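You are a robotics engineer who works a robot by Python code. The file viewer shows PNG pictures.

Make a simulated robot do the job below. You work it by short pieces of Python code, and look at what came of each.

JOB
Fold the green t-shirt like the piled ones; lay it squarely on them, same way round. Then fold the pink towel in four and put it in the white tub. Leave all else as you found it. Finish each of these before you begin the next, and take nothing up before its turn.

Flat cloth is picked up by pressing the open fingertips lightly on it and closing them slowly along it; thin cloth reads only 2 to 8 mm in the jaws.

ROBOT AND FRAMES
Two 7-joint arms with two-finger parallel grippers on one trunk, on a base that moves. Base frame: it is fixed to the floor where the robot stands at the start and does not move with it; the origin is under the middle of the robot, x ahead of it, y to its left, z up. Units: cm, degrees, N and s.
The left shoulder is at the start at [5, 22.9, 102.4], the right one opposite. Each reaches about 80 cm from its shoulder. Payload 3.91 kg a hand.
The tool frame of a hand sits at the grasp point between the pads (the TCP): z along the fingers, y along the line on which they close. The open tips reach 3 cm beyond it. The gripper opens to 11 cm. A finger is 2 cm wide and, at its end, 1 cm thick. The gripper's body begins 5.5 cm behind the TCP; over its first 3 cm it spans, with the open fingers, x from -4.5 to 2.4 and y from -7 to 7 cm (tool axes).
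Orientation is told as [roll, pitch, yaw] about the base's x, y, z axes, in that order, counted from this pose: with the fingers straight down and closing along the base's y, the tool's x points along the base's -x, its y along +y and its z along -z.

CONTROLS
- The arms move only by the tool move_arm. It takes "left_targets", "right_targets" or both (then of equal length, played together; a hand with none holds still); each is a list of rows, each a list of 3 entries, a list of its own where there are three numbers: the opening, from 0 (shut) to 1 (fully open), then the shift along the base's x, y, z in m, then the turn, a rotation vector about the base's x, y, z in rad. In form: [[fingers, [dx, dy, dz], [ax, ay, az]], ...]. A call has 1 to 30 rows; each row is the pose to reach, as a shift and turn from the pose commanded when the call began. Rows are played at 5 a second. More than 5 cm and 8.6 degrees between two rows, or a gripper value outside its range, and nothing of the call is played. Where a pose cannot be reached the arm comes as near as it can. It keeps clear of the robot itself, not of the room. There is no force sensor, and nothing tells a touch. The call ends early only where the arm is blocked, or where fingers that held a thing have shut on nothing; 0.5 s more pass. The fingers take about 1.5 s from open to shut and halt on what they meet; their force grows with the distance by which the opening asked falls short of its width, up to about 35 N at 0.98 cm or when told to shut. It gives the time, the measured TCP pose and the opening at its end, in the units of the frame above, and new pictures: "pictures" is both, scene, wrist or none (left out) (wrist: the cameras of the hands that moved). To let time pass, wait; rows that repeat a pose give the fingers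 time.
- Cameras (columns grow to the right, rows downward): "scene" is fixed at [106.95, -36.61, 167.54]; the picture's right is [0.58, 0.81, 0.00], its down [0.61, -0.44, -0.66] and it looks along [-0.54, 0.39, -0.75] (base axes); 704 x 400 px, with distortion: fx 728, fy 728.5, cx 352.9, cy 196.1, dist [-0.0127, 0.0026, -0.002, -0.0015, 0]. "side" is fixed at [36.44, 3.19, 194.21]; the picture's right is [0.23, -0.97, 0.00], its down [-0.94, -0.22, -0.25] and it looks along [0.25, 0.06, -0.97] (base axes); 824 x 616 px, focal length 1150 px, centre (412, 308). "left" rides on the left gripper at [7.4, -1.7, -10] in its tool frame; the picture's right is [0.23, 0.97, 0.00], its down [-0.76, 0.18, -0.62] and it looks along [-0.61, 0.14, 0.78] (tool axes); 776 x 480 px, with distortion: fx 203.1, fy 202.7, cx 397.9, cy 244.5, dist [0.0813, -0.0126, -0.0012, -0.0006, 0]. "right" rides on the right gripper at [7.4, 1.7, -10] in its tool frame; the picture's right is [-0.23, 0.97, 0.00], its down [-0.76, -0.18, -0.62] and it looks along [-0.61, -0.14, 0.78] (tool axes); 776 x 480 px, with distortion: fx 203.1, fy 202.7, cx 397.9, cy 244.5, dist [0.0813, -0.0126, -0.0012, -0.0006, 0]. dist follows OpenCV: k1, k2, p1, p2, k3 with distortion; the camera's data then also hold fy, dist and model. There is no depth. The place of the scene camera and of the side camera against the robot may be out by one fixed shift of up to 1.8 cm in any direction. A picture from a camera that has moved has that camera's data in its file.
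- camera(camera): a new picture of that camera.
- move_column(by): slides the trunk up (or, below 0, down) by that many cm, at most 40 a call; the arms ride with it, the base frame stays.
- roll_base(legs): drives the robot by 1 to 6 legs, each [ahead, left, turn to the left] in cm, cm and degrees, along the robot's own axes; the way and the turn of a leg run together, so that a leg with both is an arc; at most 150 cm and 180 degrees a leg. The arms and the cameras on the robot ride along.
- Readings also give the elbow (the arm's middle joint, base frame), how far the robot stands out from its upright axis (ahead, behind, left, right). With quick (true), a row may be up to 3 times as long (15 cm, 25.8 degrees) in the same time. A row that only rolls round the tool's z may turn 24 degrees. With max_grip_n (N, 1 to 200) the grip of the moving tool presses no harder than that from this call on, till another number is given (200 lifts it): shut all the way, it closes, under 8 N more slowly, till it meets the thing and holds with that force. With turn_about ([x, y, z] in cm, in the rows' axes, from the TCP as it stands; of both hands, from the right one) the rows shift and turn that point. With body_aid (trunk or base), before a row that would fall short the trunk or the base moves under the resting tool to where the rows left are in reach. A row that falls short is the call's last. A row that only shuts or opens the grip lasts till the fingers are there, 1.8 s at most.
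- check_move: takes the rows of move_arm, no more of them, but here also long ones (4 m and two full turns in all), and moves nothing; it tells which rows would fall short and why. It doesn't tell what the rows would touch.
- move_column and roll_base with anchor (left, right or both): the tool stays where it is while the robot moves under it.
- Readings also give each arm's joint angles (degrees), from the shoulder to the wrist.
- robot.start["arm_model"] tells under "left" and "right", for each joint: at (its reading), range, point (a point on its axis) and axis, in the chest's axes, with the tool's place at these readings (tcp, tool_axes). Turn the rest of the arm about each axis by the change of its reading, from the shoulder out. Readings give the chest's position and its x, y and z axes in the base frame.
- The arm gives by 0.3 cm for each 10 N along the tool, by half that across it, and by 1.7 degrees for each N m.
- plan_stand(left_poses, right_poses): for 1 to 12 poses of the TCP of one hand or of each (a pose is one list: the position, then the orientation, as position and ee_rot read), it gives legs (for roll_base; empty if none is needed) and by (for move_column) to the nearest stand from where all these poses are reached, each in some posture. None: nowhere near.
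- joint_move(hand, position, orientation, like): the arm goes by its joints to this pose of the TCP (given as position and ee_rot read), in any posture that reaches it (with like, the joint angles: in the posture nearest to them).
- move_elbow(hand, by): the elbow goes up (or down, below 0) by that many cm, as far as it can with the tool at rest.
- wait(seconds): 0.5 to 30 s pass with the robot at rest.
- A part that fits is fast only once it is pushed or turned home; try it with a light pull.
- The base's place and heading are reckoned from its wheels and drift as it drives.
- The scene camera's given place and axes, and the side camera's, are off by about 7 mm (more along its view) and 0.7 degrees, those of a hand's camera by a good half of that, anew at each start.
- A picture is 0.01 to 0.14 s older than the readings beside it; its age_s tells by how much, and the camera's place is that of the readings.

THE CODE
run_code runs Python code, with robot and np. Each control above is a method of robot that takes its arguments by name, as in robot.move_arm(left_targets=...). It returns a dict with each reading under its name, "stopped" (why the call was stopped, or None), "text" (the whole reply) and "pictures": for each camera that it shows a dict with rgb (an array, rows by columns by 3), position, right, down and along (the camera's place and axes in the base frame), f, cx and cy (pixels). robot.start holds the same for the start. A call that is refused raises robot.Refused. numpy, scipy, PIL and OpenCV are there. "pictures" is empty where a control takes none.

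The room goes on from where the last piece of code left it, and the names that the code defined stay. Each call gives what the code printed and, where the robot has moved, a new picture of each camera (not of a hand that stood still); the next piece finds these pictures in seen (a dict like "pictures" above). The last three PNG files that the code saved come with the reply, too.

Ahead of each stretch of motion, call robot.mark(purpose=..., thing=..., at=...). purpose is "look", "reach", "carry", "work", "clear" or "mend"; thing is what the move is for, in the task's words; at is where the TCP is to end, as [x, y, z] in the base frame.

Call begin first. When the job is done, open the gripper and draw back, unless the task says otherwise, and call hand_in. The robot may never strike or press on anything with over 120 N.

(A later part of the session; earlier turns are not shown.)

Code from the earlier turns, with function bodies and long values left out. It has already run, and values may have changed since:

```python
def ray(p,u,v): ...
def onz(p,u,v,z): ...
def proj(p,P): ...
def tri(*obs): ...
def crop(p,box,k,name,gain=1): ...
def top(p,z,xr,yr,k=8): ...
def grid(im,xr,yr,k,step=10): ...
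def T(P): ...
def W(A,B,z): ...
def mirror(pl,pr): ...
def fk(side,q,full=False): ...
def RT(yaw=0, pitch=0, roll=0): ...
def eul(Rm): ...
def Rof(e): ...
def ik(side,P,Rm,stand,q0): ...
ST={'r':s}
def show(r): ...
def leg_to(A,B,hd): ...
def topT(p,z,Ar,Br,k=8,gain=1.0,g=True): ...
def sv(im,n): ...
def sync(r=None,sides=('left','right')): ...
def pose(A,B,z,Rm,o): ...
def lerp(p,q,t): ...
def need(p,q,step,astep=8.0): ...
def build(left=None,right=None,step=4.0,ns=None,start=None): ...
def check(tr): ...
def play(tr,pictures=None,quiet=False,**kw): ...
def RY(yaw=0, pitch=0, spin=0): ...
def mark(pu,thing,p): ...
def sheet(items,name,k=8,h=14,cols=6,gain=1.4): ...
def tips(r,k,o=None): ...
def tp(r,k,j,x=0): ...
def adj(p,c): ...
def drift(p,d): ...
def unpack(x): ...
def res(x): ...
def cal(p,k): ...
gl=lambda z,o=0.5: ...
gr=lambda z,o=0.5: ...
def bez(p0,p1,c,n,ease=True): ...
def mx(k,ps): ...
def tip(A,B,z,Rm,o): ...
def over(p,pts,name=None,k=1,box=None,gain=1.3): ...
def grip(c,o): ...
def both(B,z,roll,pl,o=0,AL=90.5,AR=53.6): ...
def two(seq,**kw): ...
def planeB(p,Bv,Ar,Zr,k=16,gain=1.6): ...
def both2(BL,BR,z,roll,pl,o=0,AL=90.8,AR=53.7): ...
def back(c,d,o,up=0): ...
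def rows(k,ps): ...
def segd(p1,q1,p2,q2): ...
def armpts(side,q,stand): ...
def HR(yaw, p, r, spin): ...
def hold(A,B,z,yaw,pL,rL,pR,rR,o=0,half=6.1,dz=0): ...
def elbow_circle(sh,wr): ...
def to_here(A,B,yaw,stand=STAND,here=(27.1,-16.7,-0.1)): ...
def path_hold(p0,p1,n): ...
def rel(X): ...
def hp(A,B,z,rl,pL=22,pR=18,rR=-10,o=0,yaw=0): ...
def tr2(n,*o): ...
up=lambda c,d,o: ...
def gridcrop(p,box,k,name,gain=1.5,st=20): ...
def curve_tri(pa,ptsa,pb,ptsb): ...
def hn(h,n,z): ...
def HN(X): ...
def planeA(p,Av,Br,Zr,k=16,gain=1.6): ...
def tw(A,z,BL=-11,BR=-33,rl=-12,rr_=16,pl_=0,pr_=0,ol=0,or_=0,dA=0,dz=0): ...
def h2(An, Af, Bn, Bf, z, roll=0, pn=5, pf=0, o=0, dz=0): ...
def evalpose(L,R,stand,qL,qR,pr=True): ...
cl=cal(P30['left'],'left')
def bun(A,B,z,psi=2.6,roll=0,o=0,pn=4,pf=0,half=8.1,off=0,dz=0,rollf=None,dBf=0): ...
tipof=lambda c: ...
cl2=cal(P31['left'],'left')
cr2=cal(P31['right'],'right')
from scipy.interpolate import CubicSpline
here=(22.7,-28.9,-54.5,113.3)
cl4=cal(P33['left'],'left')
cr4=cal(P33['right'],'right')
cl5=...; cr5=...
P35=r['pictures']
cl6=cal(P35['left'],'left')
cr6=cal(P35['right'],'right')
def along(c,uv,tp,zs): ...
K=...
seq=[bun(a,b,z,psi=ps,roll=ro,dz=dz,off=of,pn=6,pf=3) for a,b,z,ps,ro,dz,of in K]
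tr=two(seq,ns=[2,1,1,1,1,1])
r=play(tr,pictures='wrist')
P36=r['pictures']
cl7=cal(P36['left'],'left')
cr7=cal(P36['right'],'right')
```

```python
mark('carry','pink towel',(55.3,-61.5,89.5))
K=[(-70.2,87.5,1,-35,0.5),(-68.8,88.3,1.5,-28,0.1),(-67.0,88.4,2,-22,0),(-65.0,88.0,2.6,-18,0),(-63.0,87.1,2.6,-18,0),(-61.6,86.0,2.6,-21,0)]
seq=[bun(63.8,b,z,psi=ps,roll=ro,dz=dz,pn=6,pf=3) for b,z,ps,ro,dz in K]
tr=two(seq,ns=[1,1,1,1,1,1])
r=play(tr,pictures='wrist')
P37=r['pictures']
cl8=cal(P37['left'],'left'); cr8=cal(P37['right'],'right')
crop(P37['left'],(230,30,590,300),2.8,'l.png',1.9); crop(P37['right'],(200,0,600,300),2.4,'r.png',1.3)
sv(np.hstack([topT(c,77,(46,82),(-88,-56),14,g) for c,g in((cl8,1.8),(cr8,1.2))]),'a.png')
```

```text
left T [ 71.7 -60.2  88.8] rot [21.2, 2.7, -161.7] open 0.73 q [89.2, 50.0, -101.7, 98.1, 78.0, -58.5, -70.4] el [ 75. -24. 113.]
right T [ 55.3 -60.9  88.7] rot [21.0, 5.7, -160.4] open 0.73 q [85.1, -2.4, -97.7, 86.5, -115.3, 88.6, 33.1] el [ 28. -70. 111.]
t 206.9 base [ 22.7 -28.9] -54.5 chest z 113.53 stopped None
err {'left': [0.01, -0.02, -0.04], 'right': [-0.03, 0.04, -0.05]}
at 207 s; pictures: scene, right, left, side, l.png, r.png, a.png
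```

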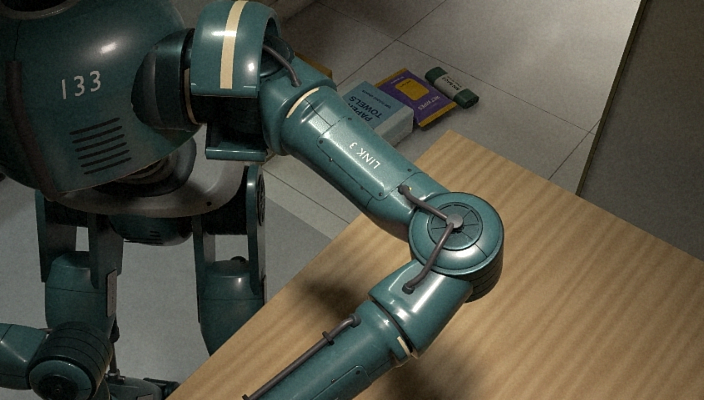

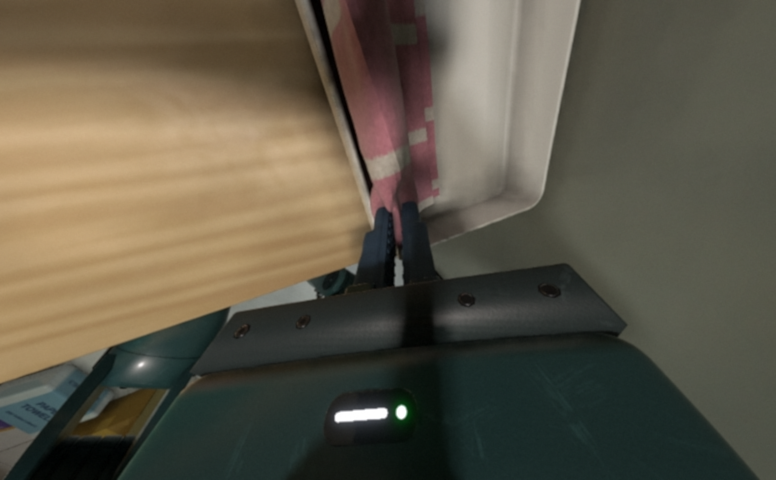

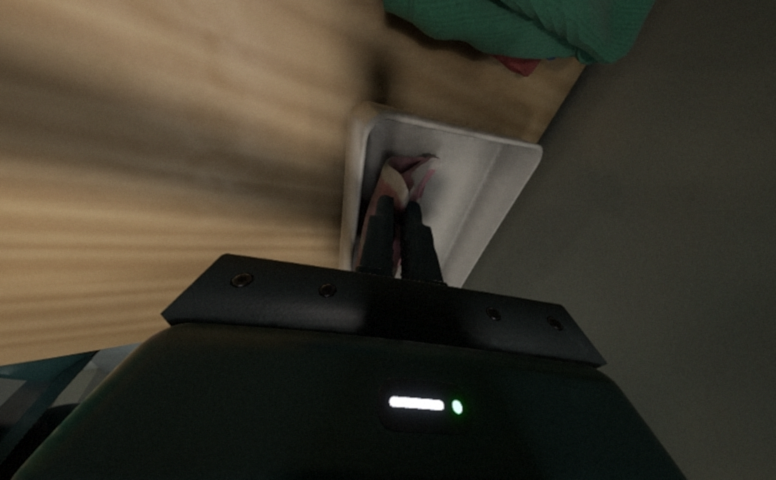

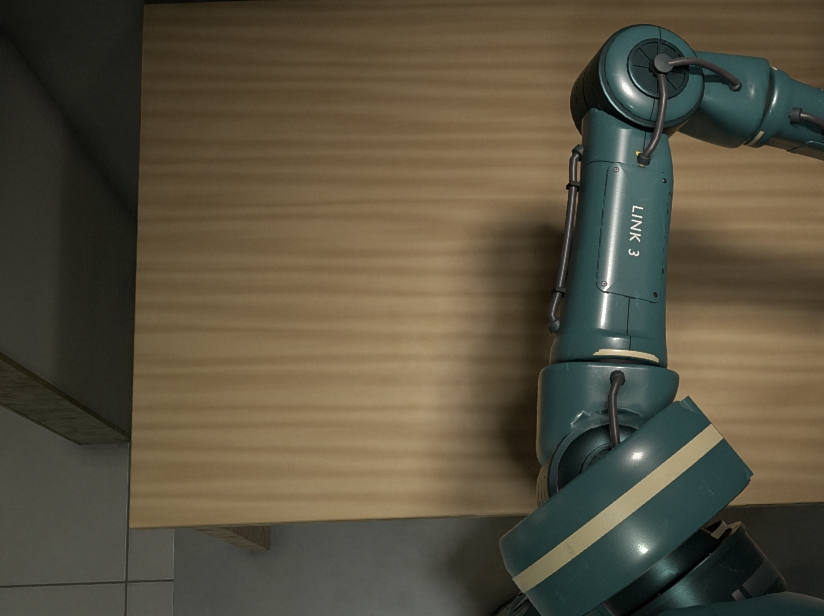

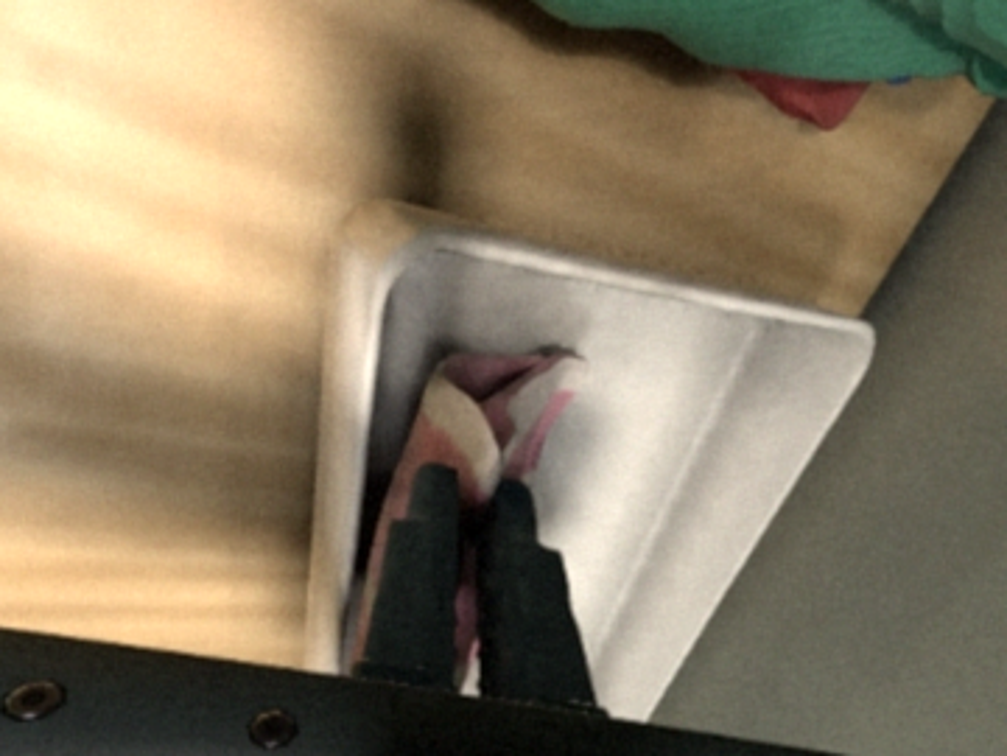

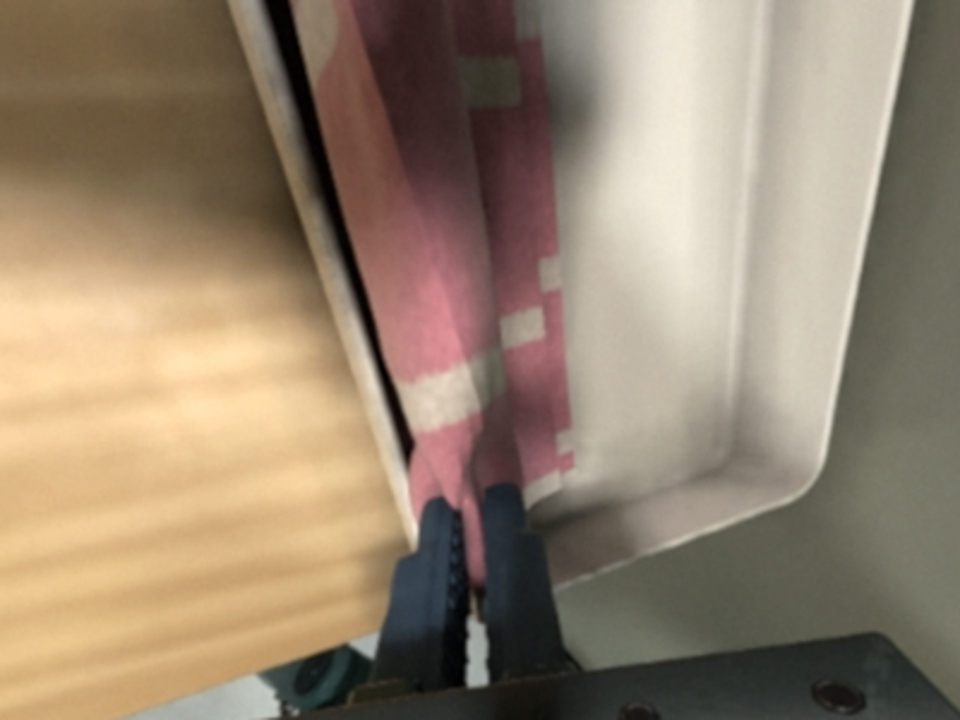

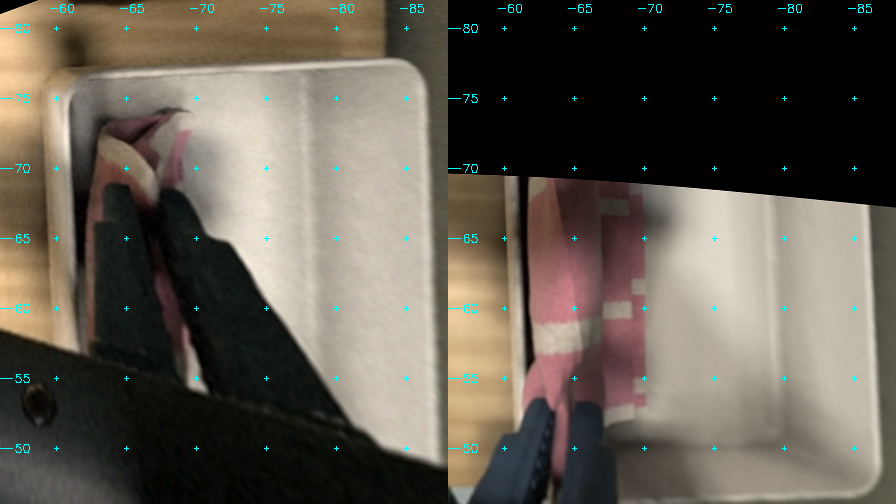

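```python
mark('carry','pink towel',(55.3,-64.4,81.9))
K=[(-61.9,84.8,-26),(-62.4,83.6,-31),(-63.1,82.4,-34),(-63.9,81.3,-35),(-64.6,80.3,-33),(-65.1,79.6,-30),(-65.4,79.2,-28)]
seq=[bun(63.9,b,z,roll=ro,pn=6,pf=3) for b,z,ro in K]
tr=two(seq,ns=[1]*7)
r=play(tr,pictures='wrist')
P38=r['pictures']
cl9=cal(P38['left'],'left'); cr9=cal(P38['right'],'right')
crop(P38['left'],(250,30,610,300),2.8,'l.png',1.9); crop(P38['right'],(220,0,620,300),2.4,'r.png',1.3)
sv(np.hstack([topT(c,77.5,(46,82),(-88,-56),14,g) for c,g in((cl9,1.8),(cr9,1.2))]),'a.png')
```

```text
left T [ 71.7 -63.7  82.2] rot [28.4, 2.7, -161.4] open 0.73 q [81.4, 44.6, -104.4, 90.3, 69.2, -43.7, -66.7] el [ 74. -27. 109.]
right T [ 55.5 -64.3  82.1] rot [28.4, 5.8, -159.7] open 0.73 q [80.8, -3.4, -106.8, 80.8, -124.8, 82.3, 34.3] el [ 28. -69. 108.]
t 208.9 base [ 22.7 -28.9] -54.5 chest z 113.38 stopped None
err {'left': [-0.09, -0.02, 0.32], 'right': [0.03, 0.09, 0.29]}
at 209 s; pictures: scene, right, left, side, l.png, r.png, a.png
```

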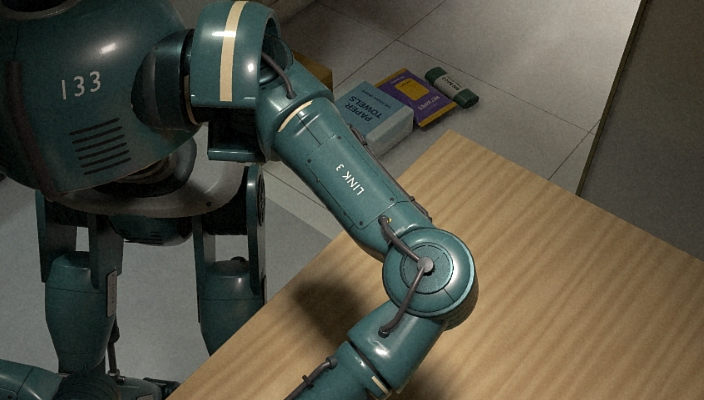

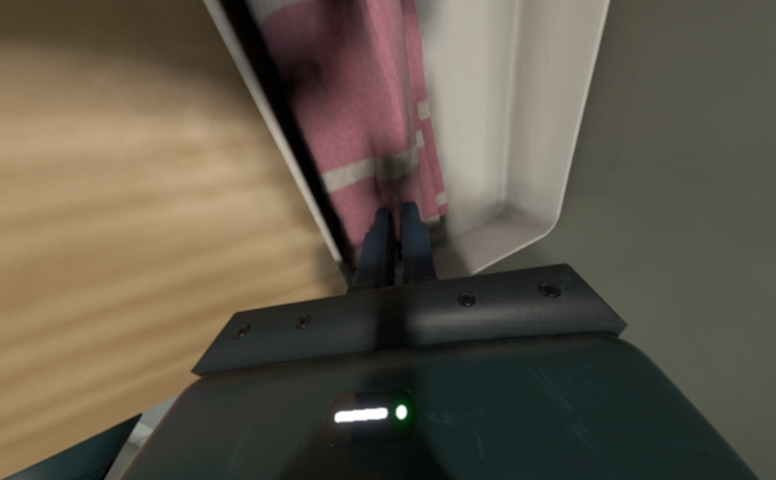

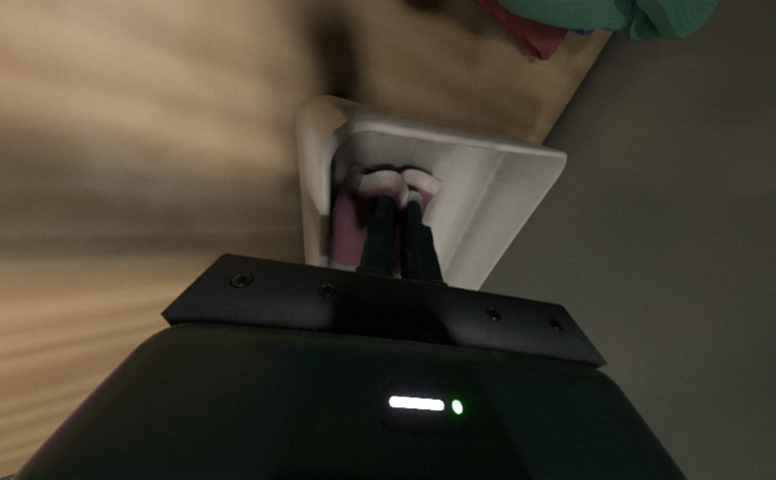

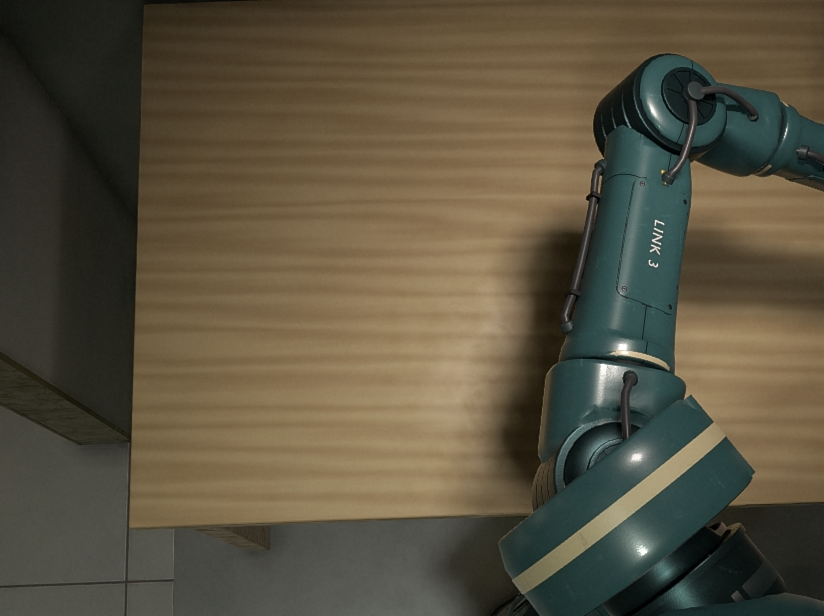

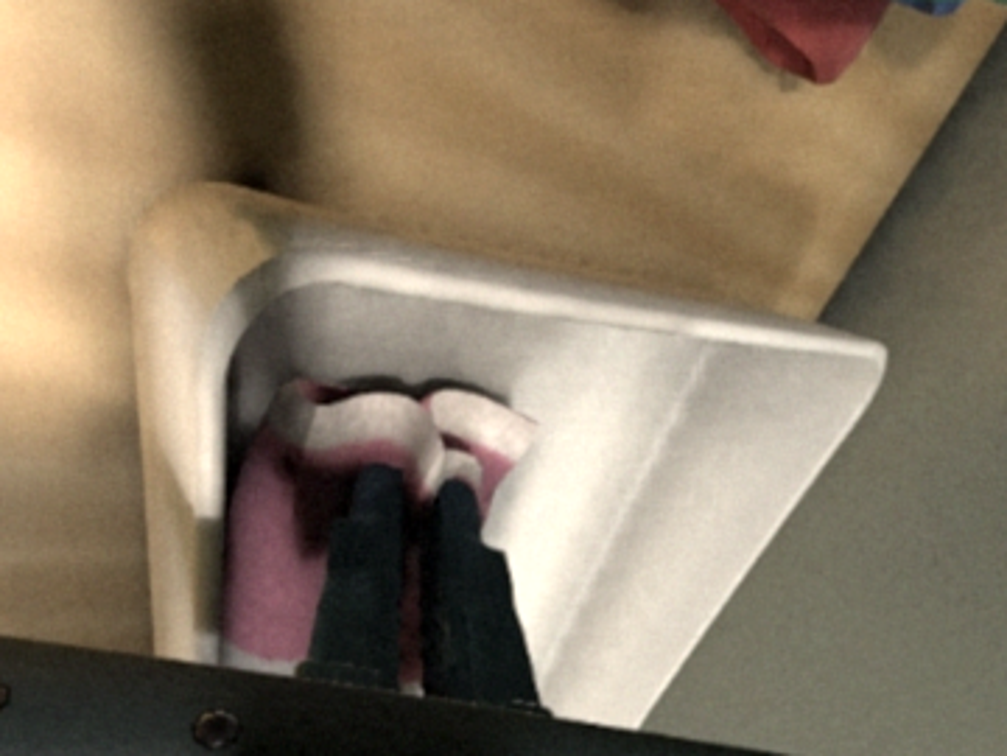

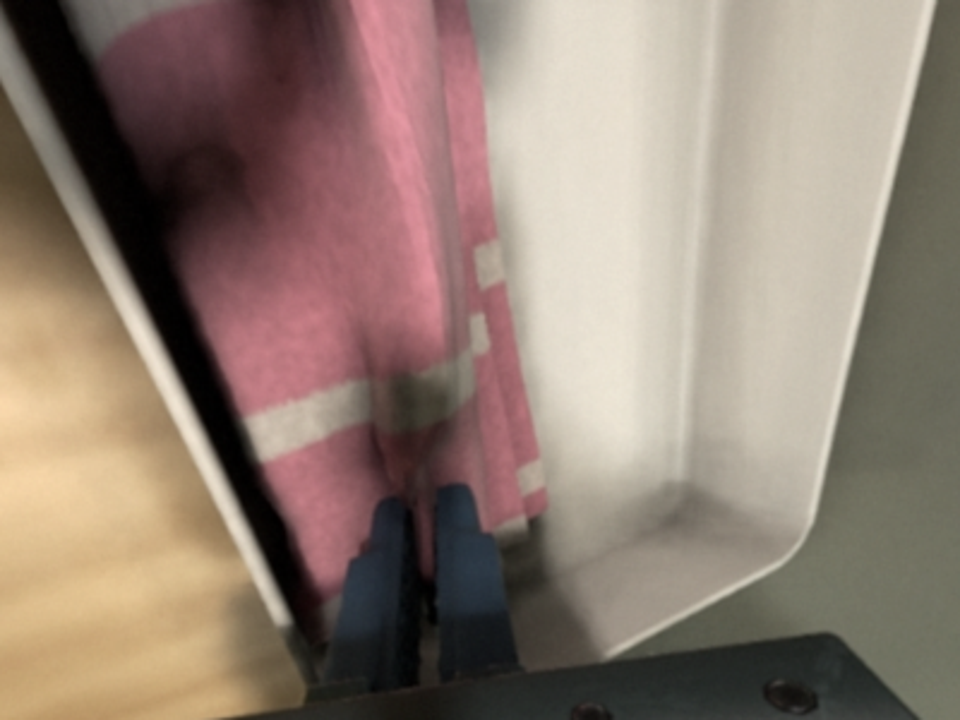

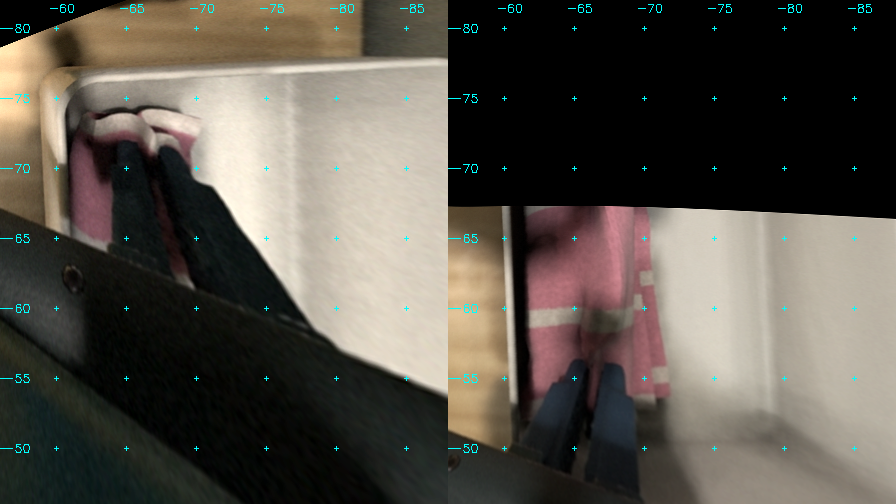

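```python
ims=[topT(c,76.1,(44,82),(-90,-74),16,g) for c,g in((cl,2.2),(cl2,2.2),(cr2,1.5),(cl4,2.2),(cr4,1.6))]
sv(np.hstack(ims),'a.png')
ims=[topT(c,82.0,(44,82),(-90,-74),16,g) for c,g in((cl6,1.9),(cl8,1.9),(cr8,1.3),(cl9,1.7),(cr9,1.2))]
sv(np.hstack(ims),'b.png')
key=np.array([(-65.4,79.2,-28,2.6),(-65.8,83.5,-28,2.6),(-67.8,88.8,-31,2.4),(-72,93.6,-37,1.6),(-77.5,95.7,-43,0.4),(-81.4,95.4,-46,-0.6)])
sp=CubicSpline([0,2.3,4.6,7,9.5,12.5],key,bc_type=((1,np.array([0,1.2,0,0])),(1,np.array([-.3,-.1,-.2,0]))))
seq=[bun(63.9,*sp(j)[:2],roll=sp(j)[2],psi=sp(j)[3],pn=6,pf=3) for j in np.linspace(0,12.5,14)[1:]]
tr={'left':[p[0] for p in seq],'right':[p[1] for p in seq]}
print(mx('left',tr['left']),mx('right',tr['right']))
fut=[bun(63.9,-81.4,89.8,psi=-.6,roll=-46,pn=6,pf=3),bun(63.9,-75.5,88.5,roll=-40,pn=6,pf=3),bun(63.9,-71.5,83,roll=-30,pn=6,pf=3)]
check({'left':tr['left']+[p[0] for p in fut],'right':tr['right']+[p[1] for p in fut]})
ql=np.array(ST['r']['left_joint angles']);qr=np.array(ST['r']['right_joint angles'])
for p in [seq[6],seq[-1]]+fut: ql,qr,_=evalpose(*p,here,ql,qr)
```

```text
(np.float64(2.5), np.float64(2.6)) (np.float64(2.46), np.float64(2.6))
16 rows; every row is in reach
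eL=0.0 eR=0.0 dL=46.7 dR=47.9 worstB=-71.0 ff=17.4 fh=17.3 qL [ 92.  42. -97.  88.  78. -50. -71.] qR [  95.    1. -100.   84. -119.   91.   27.] elL [ 74. -29. 114.] elR [ 26. -71. 116.]
eL=0.0 eR=0.0 dL=53.3 dR=50.6 worstB=-72.0 ff=17.4 fh=17.3 qL [ 88.  27. -93.  66.  82. -41. -82.] qR [  97.    4. -105.   76. -125.   87.   20.] elL [ 71. -36. 112.] elR [ 25. -71. 117.]
eL=0.0 eR=0.0 dL=53.9 dR=51.2 worstB=-71.6 ff=17.4 fh=17.3 qL [ 83.  26. -94.  64.  80. -35. -82.] qR [  92.    3. -108.   74. -129.   84.   23.] elL [ 70. -36. 110.] elR [ 25. -71. 114.]
eL=0.0 eR=0.0 dL=49.5 dR=49.2 worstB=-71.5 ff=17.4 fh=17.3 qL [ 85.  35. -97.  79.  72. -42. -69.] qR [  91.    3. -106.   80. -126.   85.   25.] elL [ 73. -32. 111.] elR [ 25. -71. 113.]
eL=0.0 eR=0.0 dL=49.5 dR=49.7 worstB=-70.8 ff=17.4 fh=17.3 qL [  83.   36. -100.   79.   75.  -47.  -72.] qR [  85.    2. -105.   79. -123.   81.   26.] elL [ 73. -31. 110.] elR [ 26. -71. 110.]
at 209 s; pictures: scene, side, a.png, b.png
```

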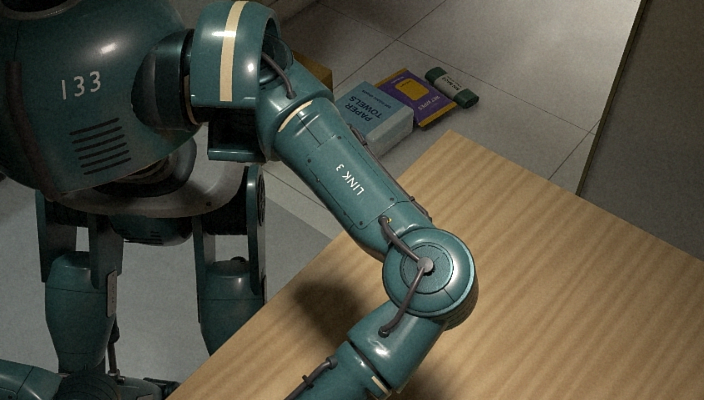

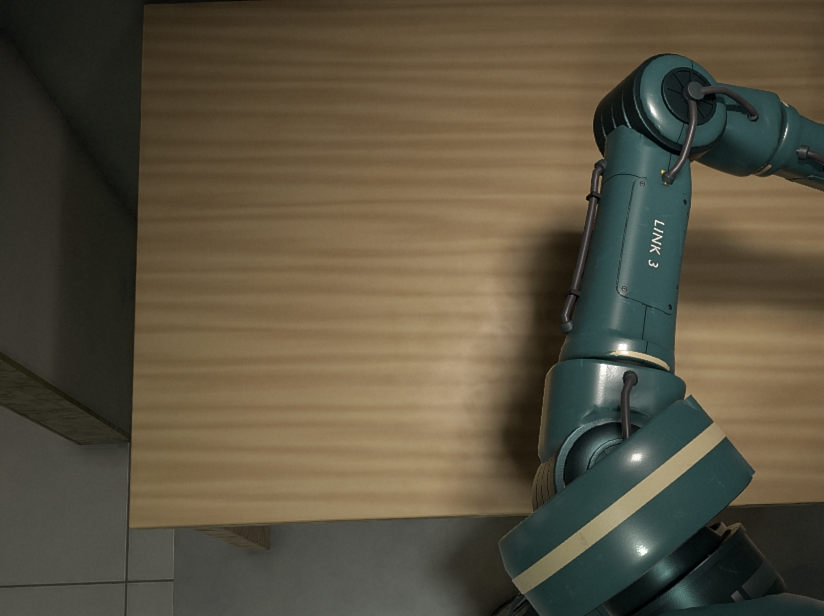

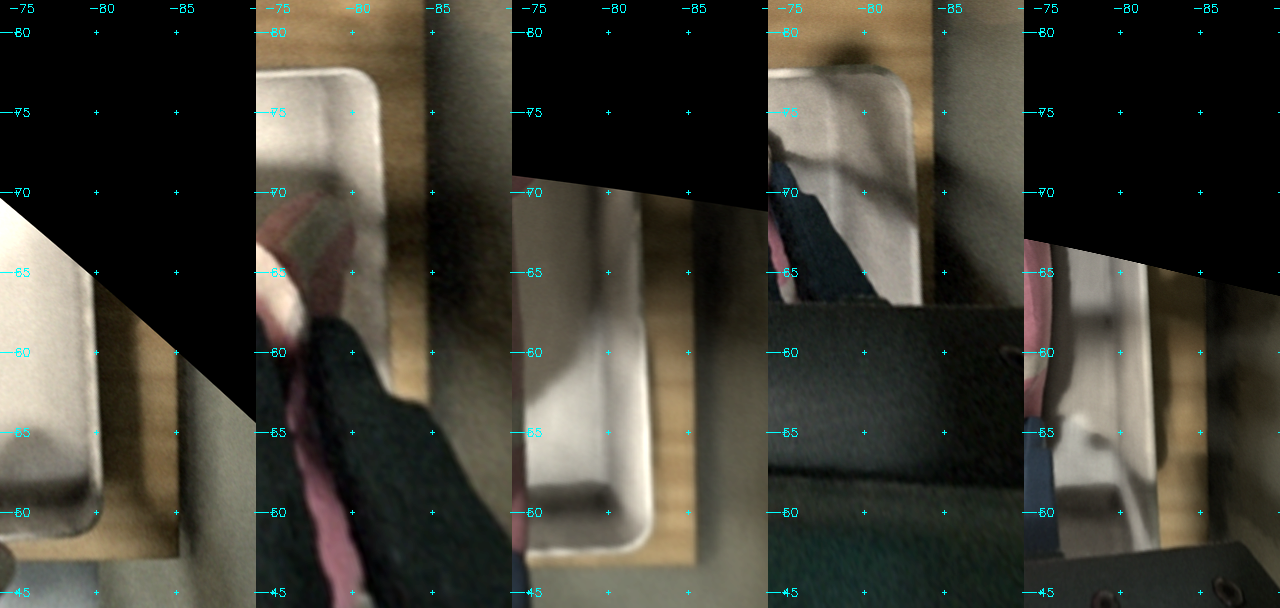

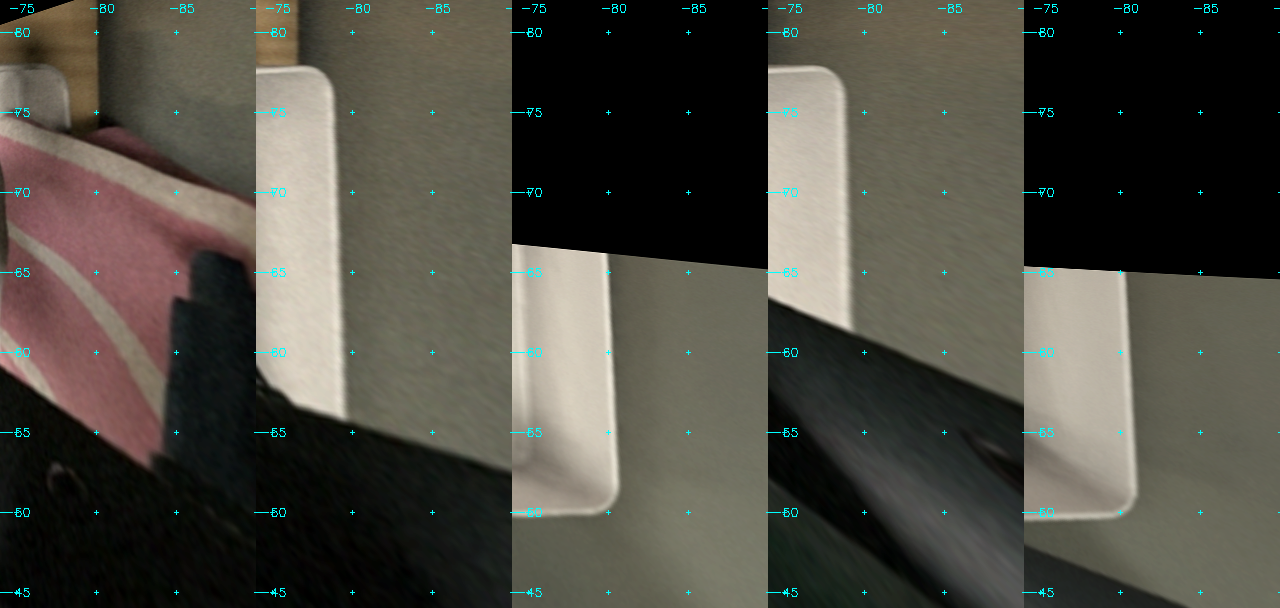

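```python
key=np.array([(-65.4,79.2,-28,2.6),(-65.8,83.5,-28,2.6),(-67.8,88.8,-31,2.5),(-72,93.6,-37,2.3),(-77.5,95.7,-43,2.0),(-81.7,95.4,-46,1.8)])
sp=CubicSpline([0,2.3,4.6,7,9.5,12.5],key,bc_type=((1,np.array([0,1.2,0,0])),(1,np.array([-.3,-.1,-.2,0]))))
seq=[bun(63.9,*sp(j)[:2],roll=sp(j)[2],psi=sp(j)[3],pn=6,pf=3) for j in np.linspace(0,12.5,15)[1:]]
tr={'left':[p[0] for p in seq],'right':[p[1] for p in seq]}
mark('mend','pink towel',(55.5,-79.8,97.5))
r=play(tr,pictures='wrist')
P39=r['pictures']
cla=cal(P39['left'],'left'); cra=cal(P39['right'],'right')
crop(P39['left'],(190,30,550,300),2.8,'l.png',2.0); crop(P39['right'],(150,0,550,300),2.4,'r.png',1.4)
sv(np.hstack([topT(c,82.3,(46,82),(-92,-66),18,g) for c,g in((cla,1.9),(cra,1.3))]),'a.png')
```

```text
left T [ 71.8 -79.3  97.4] rot [46.0, 2.2, -161.2] open 0.73 q [88.9, 27.7, -93.4, 68.4, 78.2, -41.2, -75.9] el [ 71. -36. 113.]
right T [ 55.4 -79.8  97.4] rot [45.8, 4.2, -159.0] open 0.7 q [97.1, 5.5, -104.9, 77.4, -125.8, 85.2, 18.2] el [ 24. -72. 117.]
t 212.5 base [ 22.7 -28.9] -54.5 chest z 113.32 stopped None
err {'left': [0.02, 0.03, -0.06], 'right': [-0.02, 0.02, -0.03]}
at 213 s; pictures: scene, right, left, side, l.png, r.png, a.png
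```

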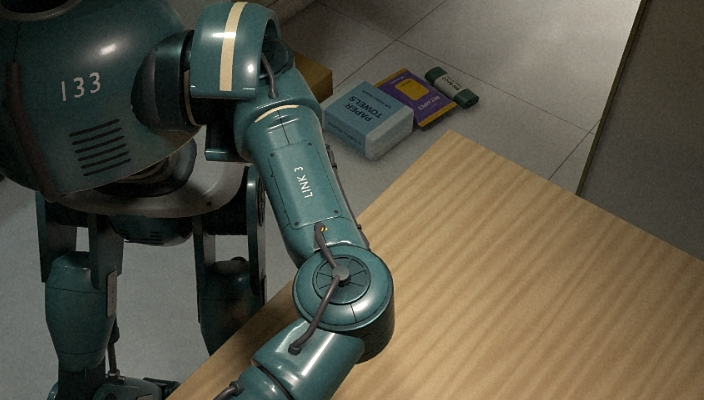

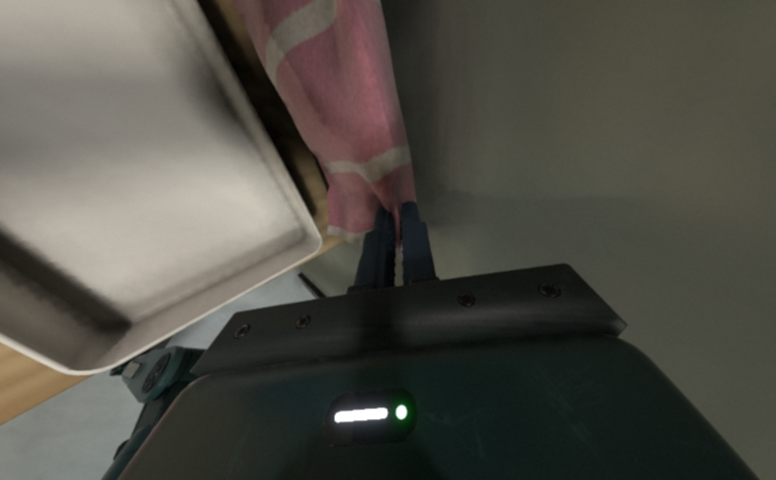

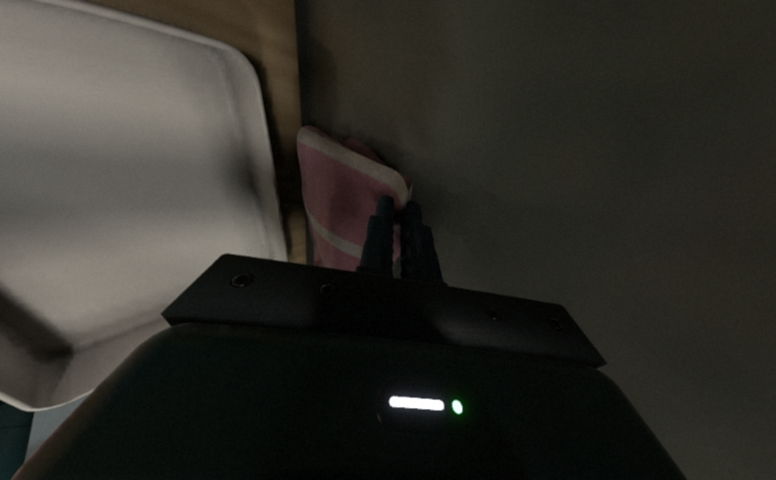

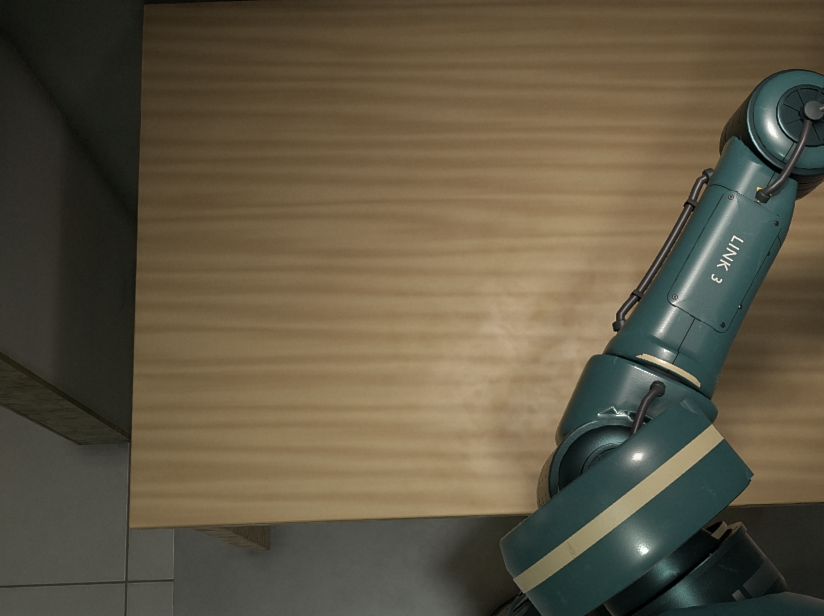

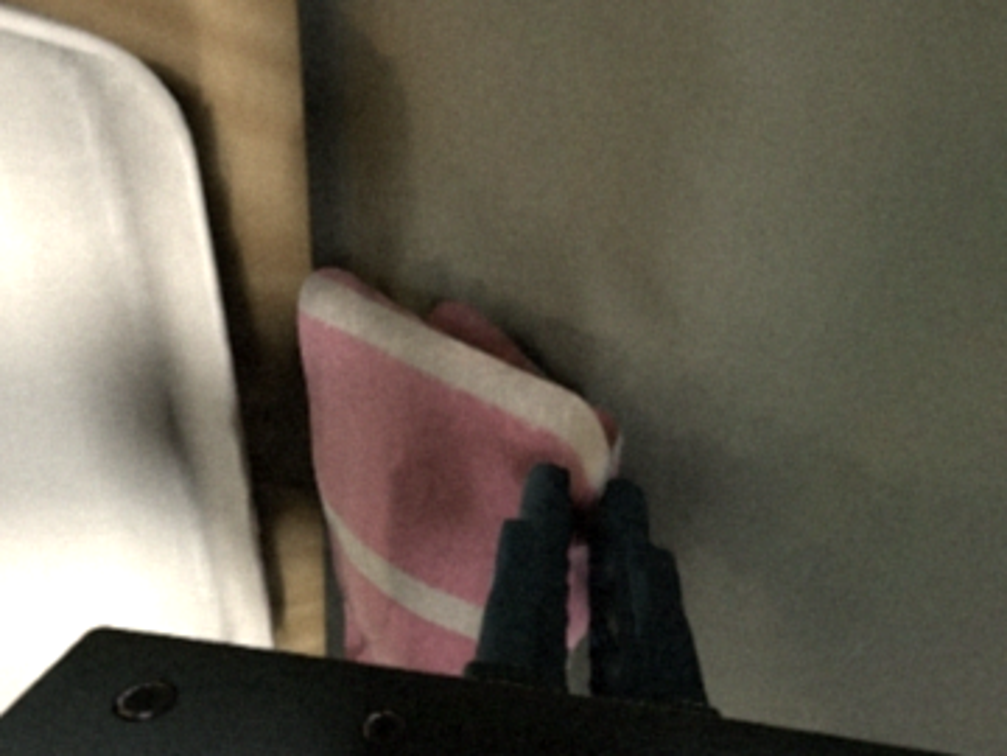

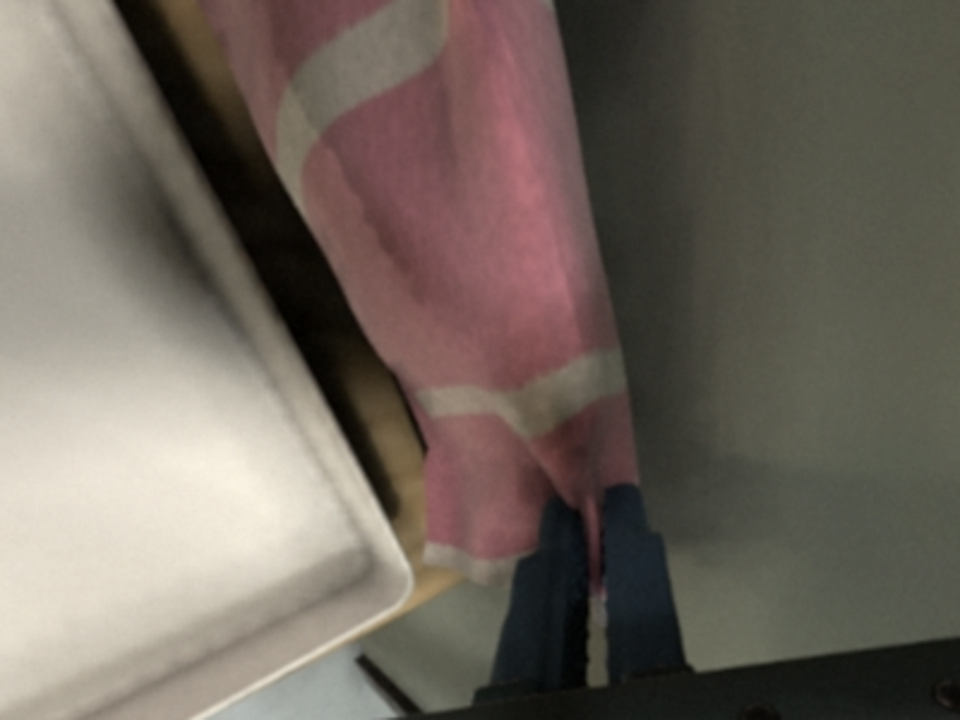

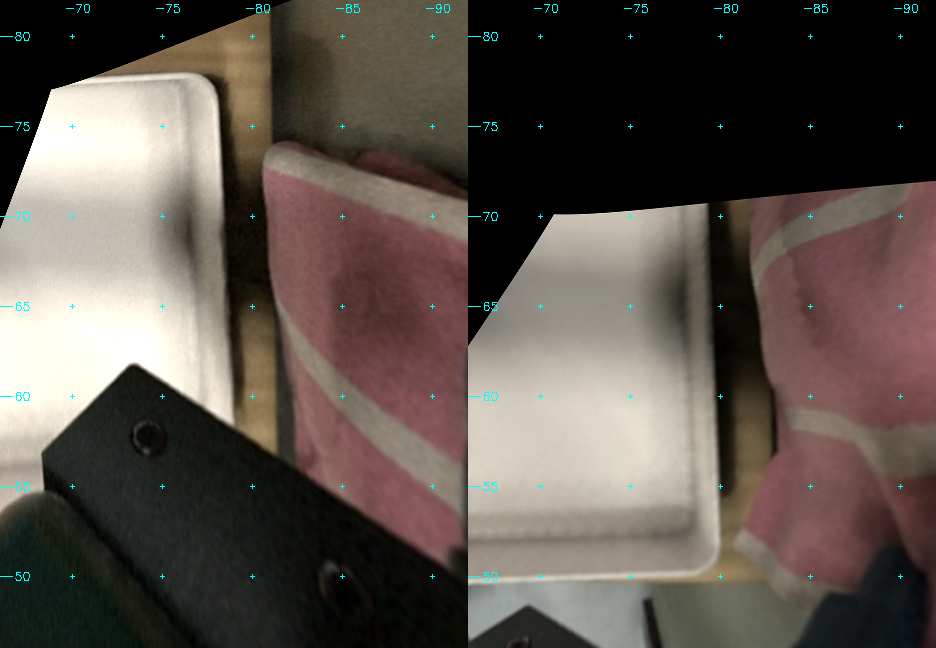

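```python
key=np.array([(-81.7,95.4,-46,1.8),(-82.0,92.6,-46,2.4),(-81.6,90.2,-46,2.6),(-79.6,89.3,-45,2.6),(-77,88.6,-43,2.6),(-74.8,87.1,-40,2.6),(-73,84.8,-37,2.6),(-71.6,82.4,-34,2.6),(-70.2,80.7,-32,2.6),(-68.4,79.7,-30,2.6),(-66.6,79.3,-29,2.6)])
tt=np.array([0,2,4,5.6,7.2,8.8,10.4,12,13.5,15,17])
sp=CubicSpline(tt,key,bc_type=((1,np.array([-.15,-.9,0,.3])),(1,np.array([.6,-.15,.3,0]))))
seq=[bun(63.9,*sp(j)[:2],roll=sp(j)[2],psi=sp(j)[3],pn=6,pf=3) for j in range(1,18)]
print([round(float(sp(j)[0]),1) for j in range(1,6)])
tr={'left':[p[0] for p in seq],'right':[p[1] for p in seq]}
mark('carry','pink towel',(55.5,-65.5,81.9))
r=play(tr,pictures='wrist')
P40=r['pictures']
clb=cal(P40['left'],'left'); crb=cal(P40['right'],'right')
crop(P40['left'],(270,50,630,320),2.8,'l.png',1.8); crop(P40['right'],(250,0,650,300),2.4,'r.png',1.3)
sv(np.hstack([topT(c,77.8,(46,82),(-88,-56),14,g) for c,g in((clb,1.7),(crb,1.2))]),'a.png')
```

```text
[-81.9, -82.0, -82.0, -81.6, -80.5]
left T [ 71.7 -64.8  81.9] rot [29.0, 2.5, -160.8] open 0.7 q [81.0, 42.9, -104.0, 88.2, 69.2, -43.1, -66.3] el [ 74. -28. 109.]
right T [ 55.5 -65.5  81.9] rot [29.2, 5.1, -159.7] open 0.7 q [80.0, -2.9, -106.2, 79.6, -125.9, 82.8, 32.5] el [ 27. -69. 107.]
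t 217.2 base [ 22.7 -28.9] -54.5 chest z 113.31 stopped None
err {'left': [-0.04, -0.01, -0.0], 'right': [0.04, 0.07, -0.05]}
at 217 s; pictures: scene, right, left, side, l.png, r.png, a.png
```

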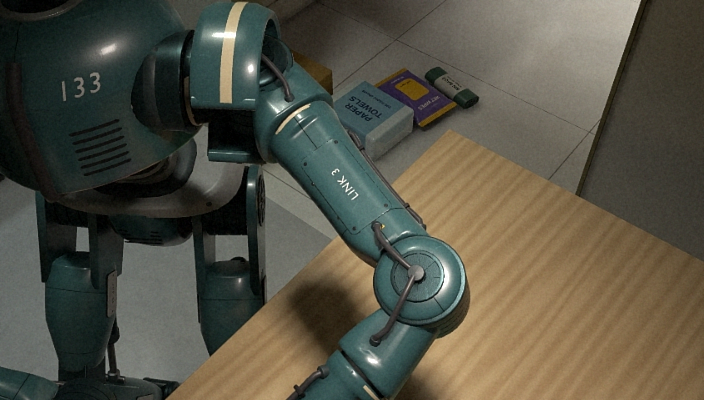

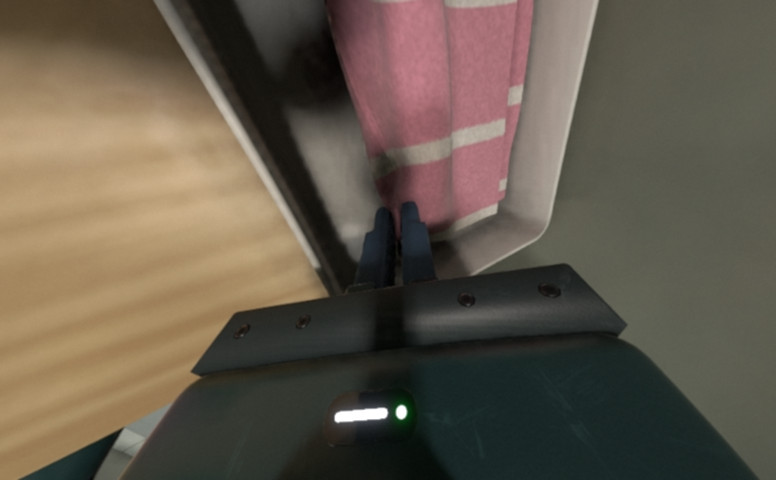

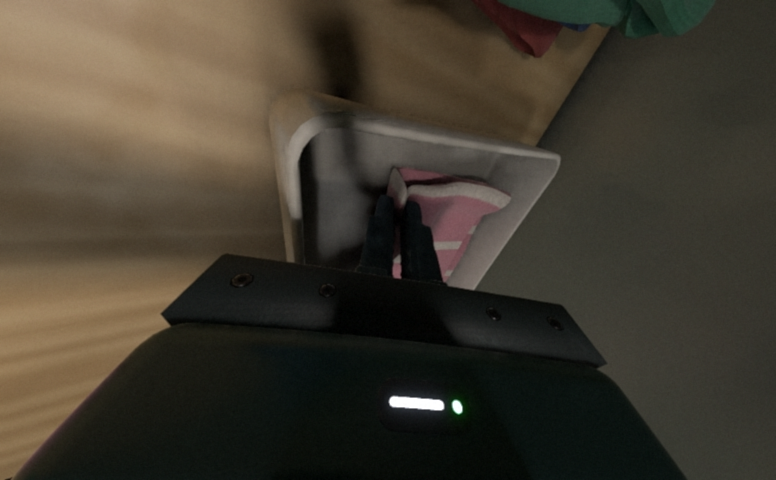

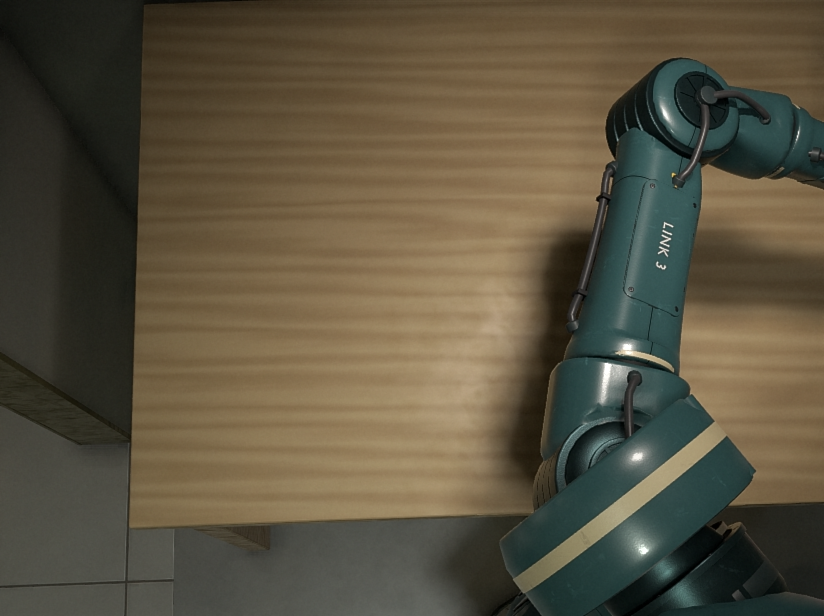

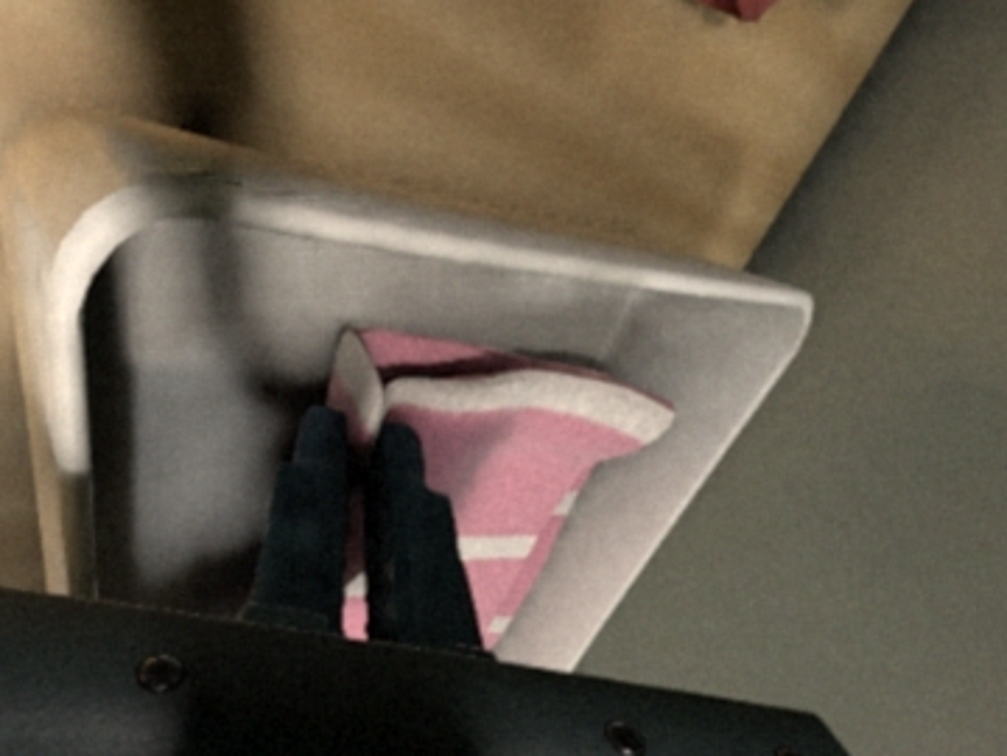

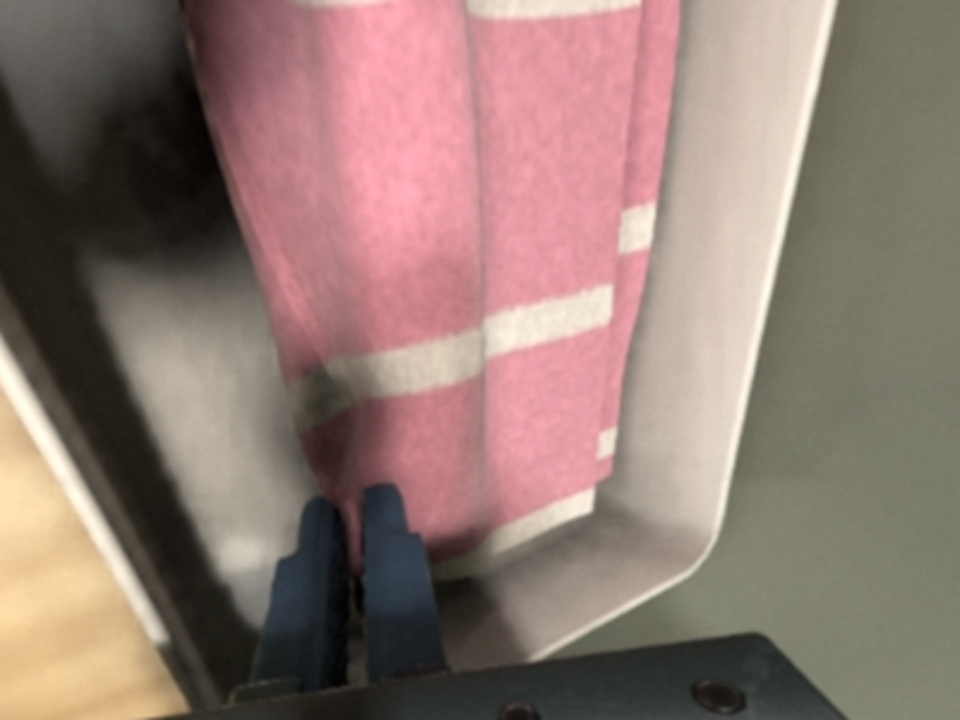

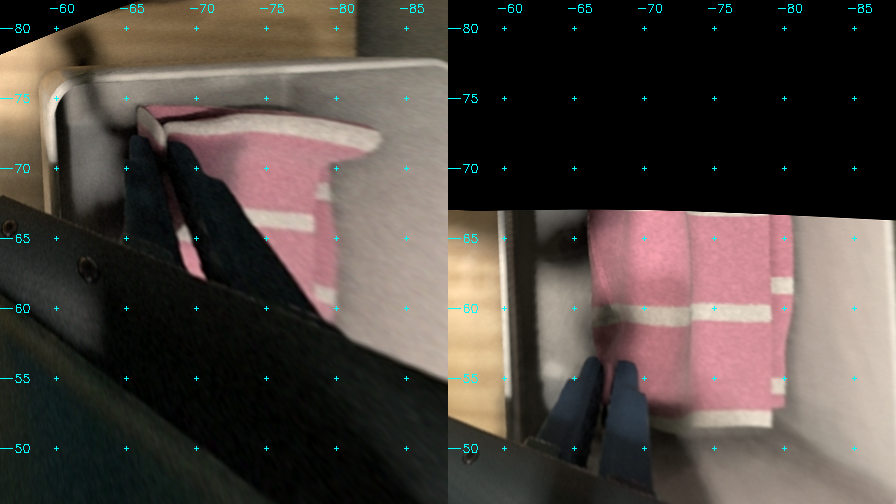

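```python
mark('carry','pink towel',(55.5,-64.2,81.5))
tr=two([bun(63.9,-64.9,78.7,roll=-23,pn=6,pf=3)],ns=[3])
r=play(tr,pictures='wrist')
P41=r['pictures']
clc=cal(P41['left'],'left'); crc=cal(P41['right'],'right')
crop(P41['left'],(270,50,630,320),2.8,'l.png',1.8); crop(P41['right'],(250,0,650,300),2.4,'r.png',1.3)
sv(np.hstack([topT(c,77.8,(46,82),(-88,-56),14,g) for c,g in((clc,1.7),(crc,1.2))]),'a.png')
```

```text
left T [ 71.8 -63.3  81.5] rot [23.1, 2.6, -161.4] open 0.7 q [82.1, 42.5, -104.7, 87.7, 73.7, -48.5, -69.7] el [ 74. -28. 110.]
right T [ 55.5 -64.   81.5] rot [23.1, 5.5, -160.3] open 0.66 q [78.8, -2.0, -103.6, 79.6, -122.3, 81.2, 30.8] el [ 27. -69. 107.]
t 218.1 base [ 22.7 -28.9] -54.5 chest z 113.31 stopped None
err {'left': [-0.0, 0.04, 0.07], 'right': [0.03, 0.08, 0.05]}
at 218 s; pictures: scene, right, left, side, l.png, r.png, a.png
```

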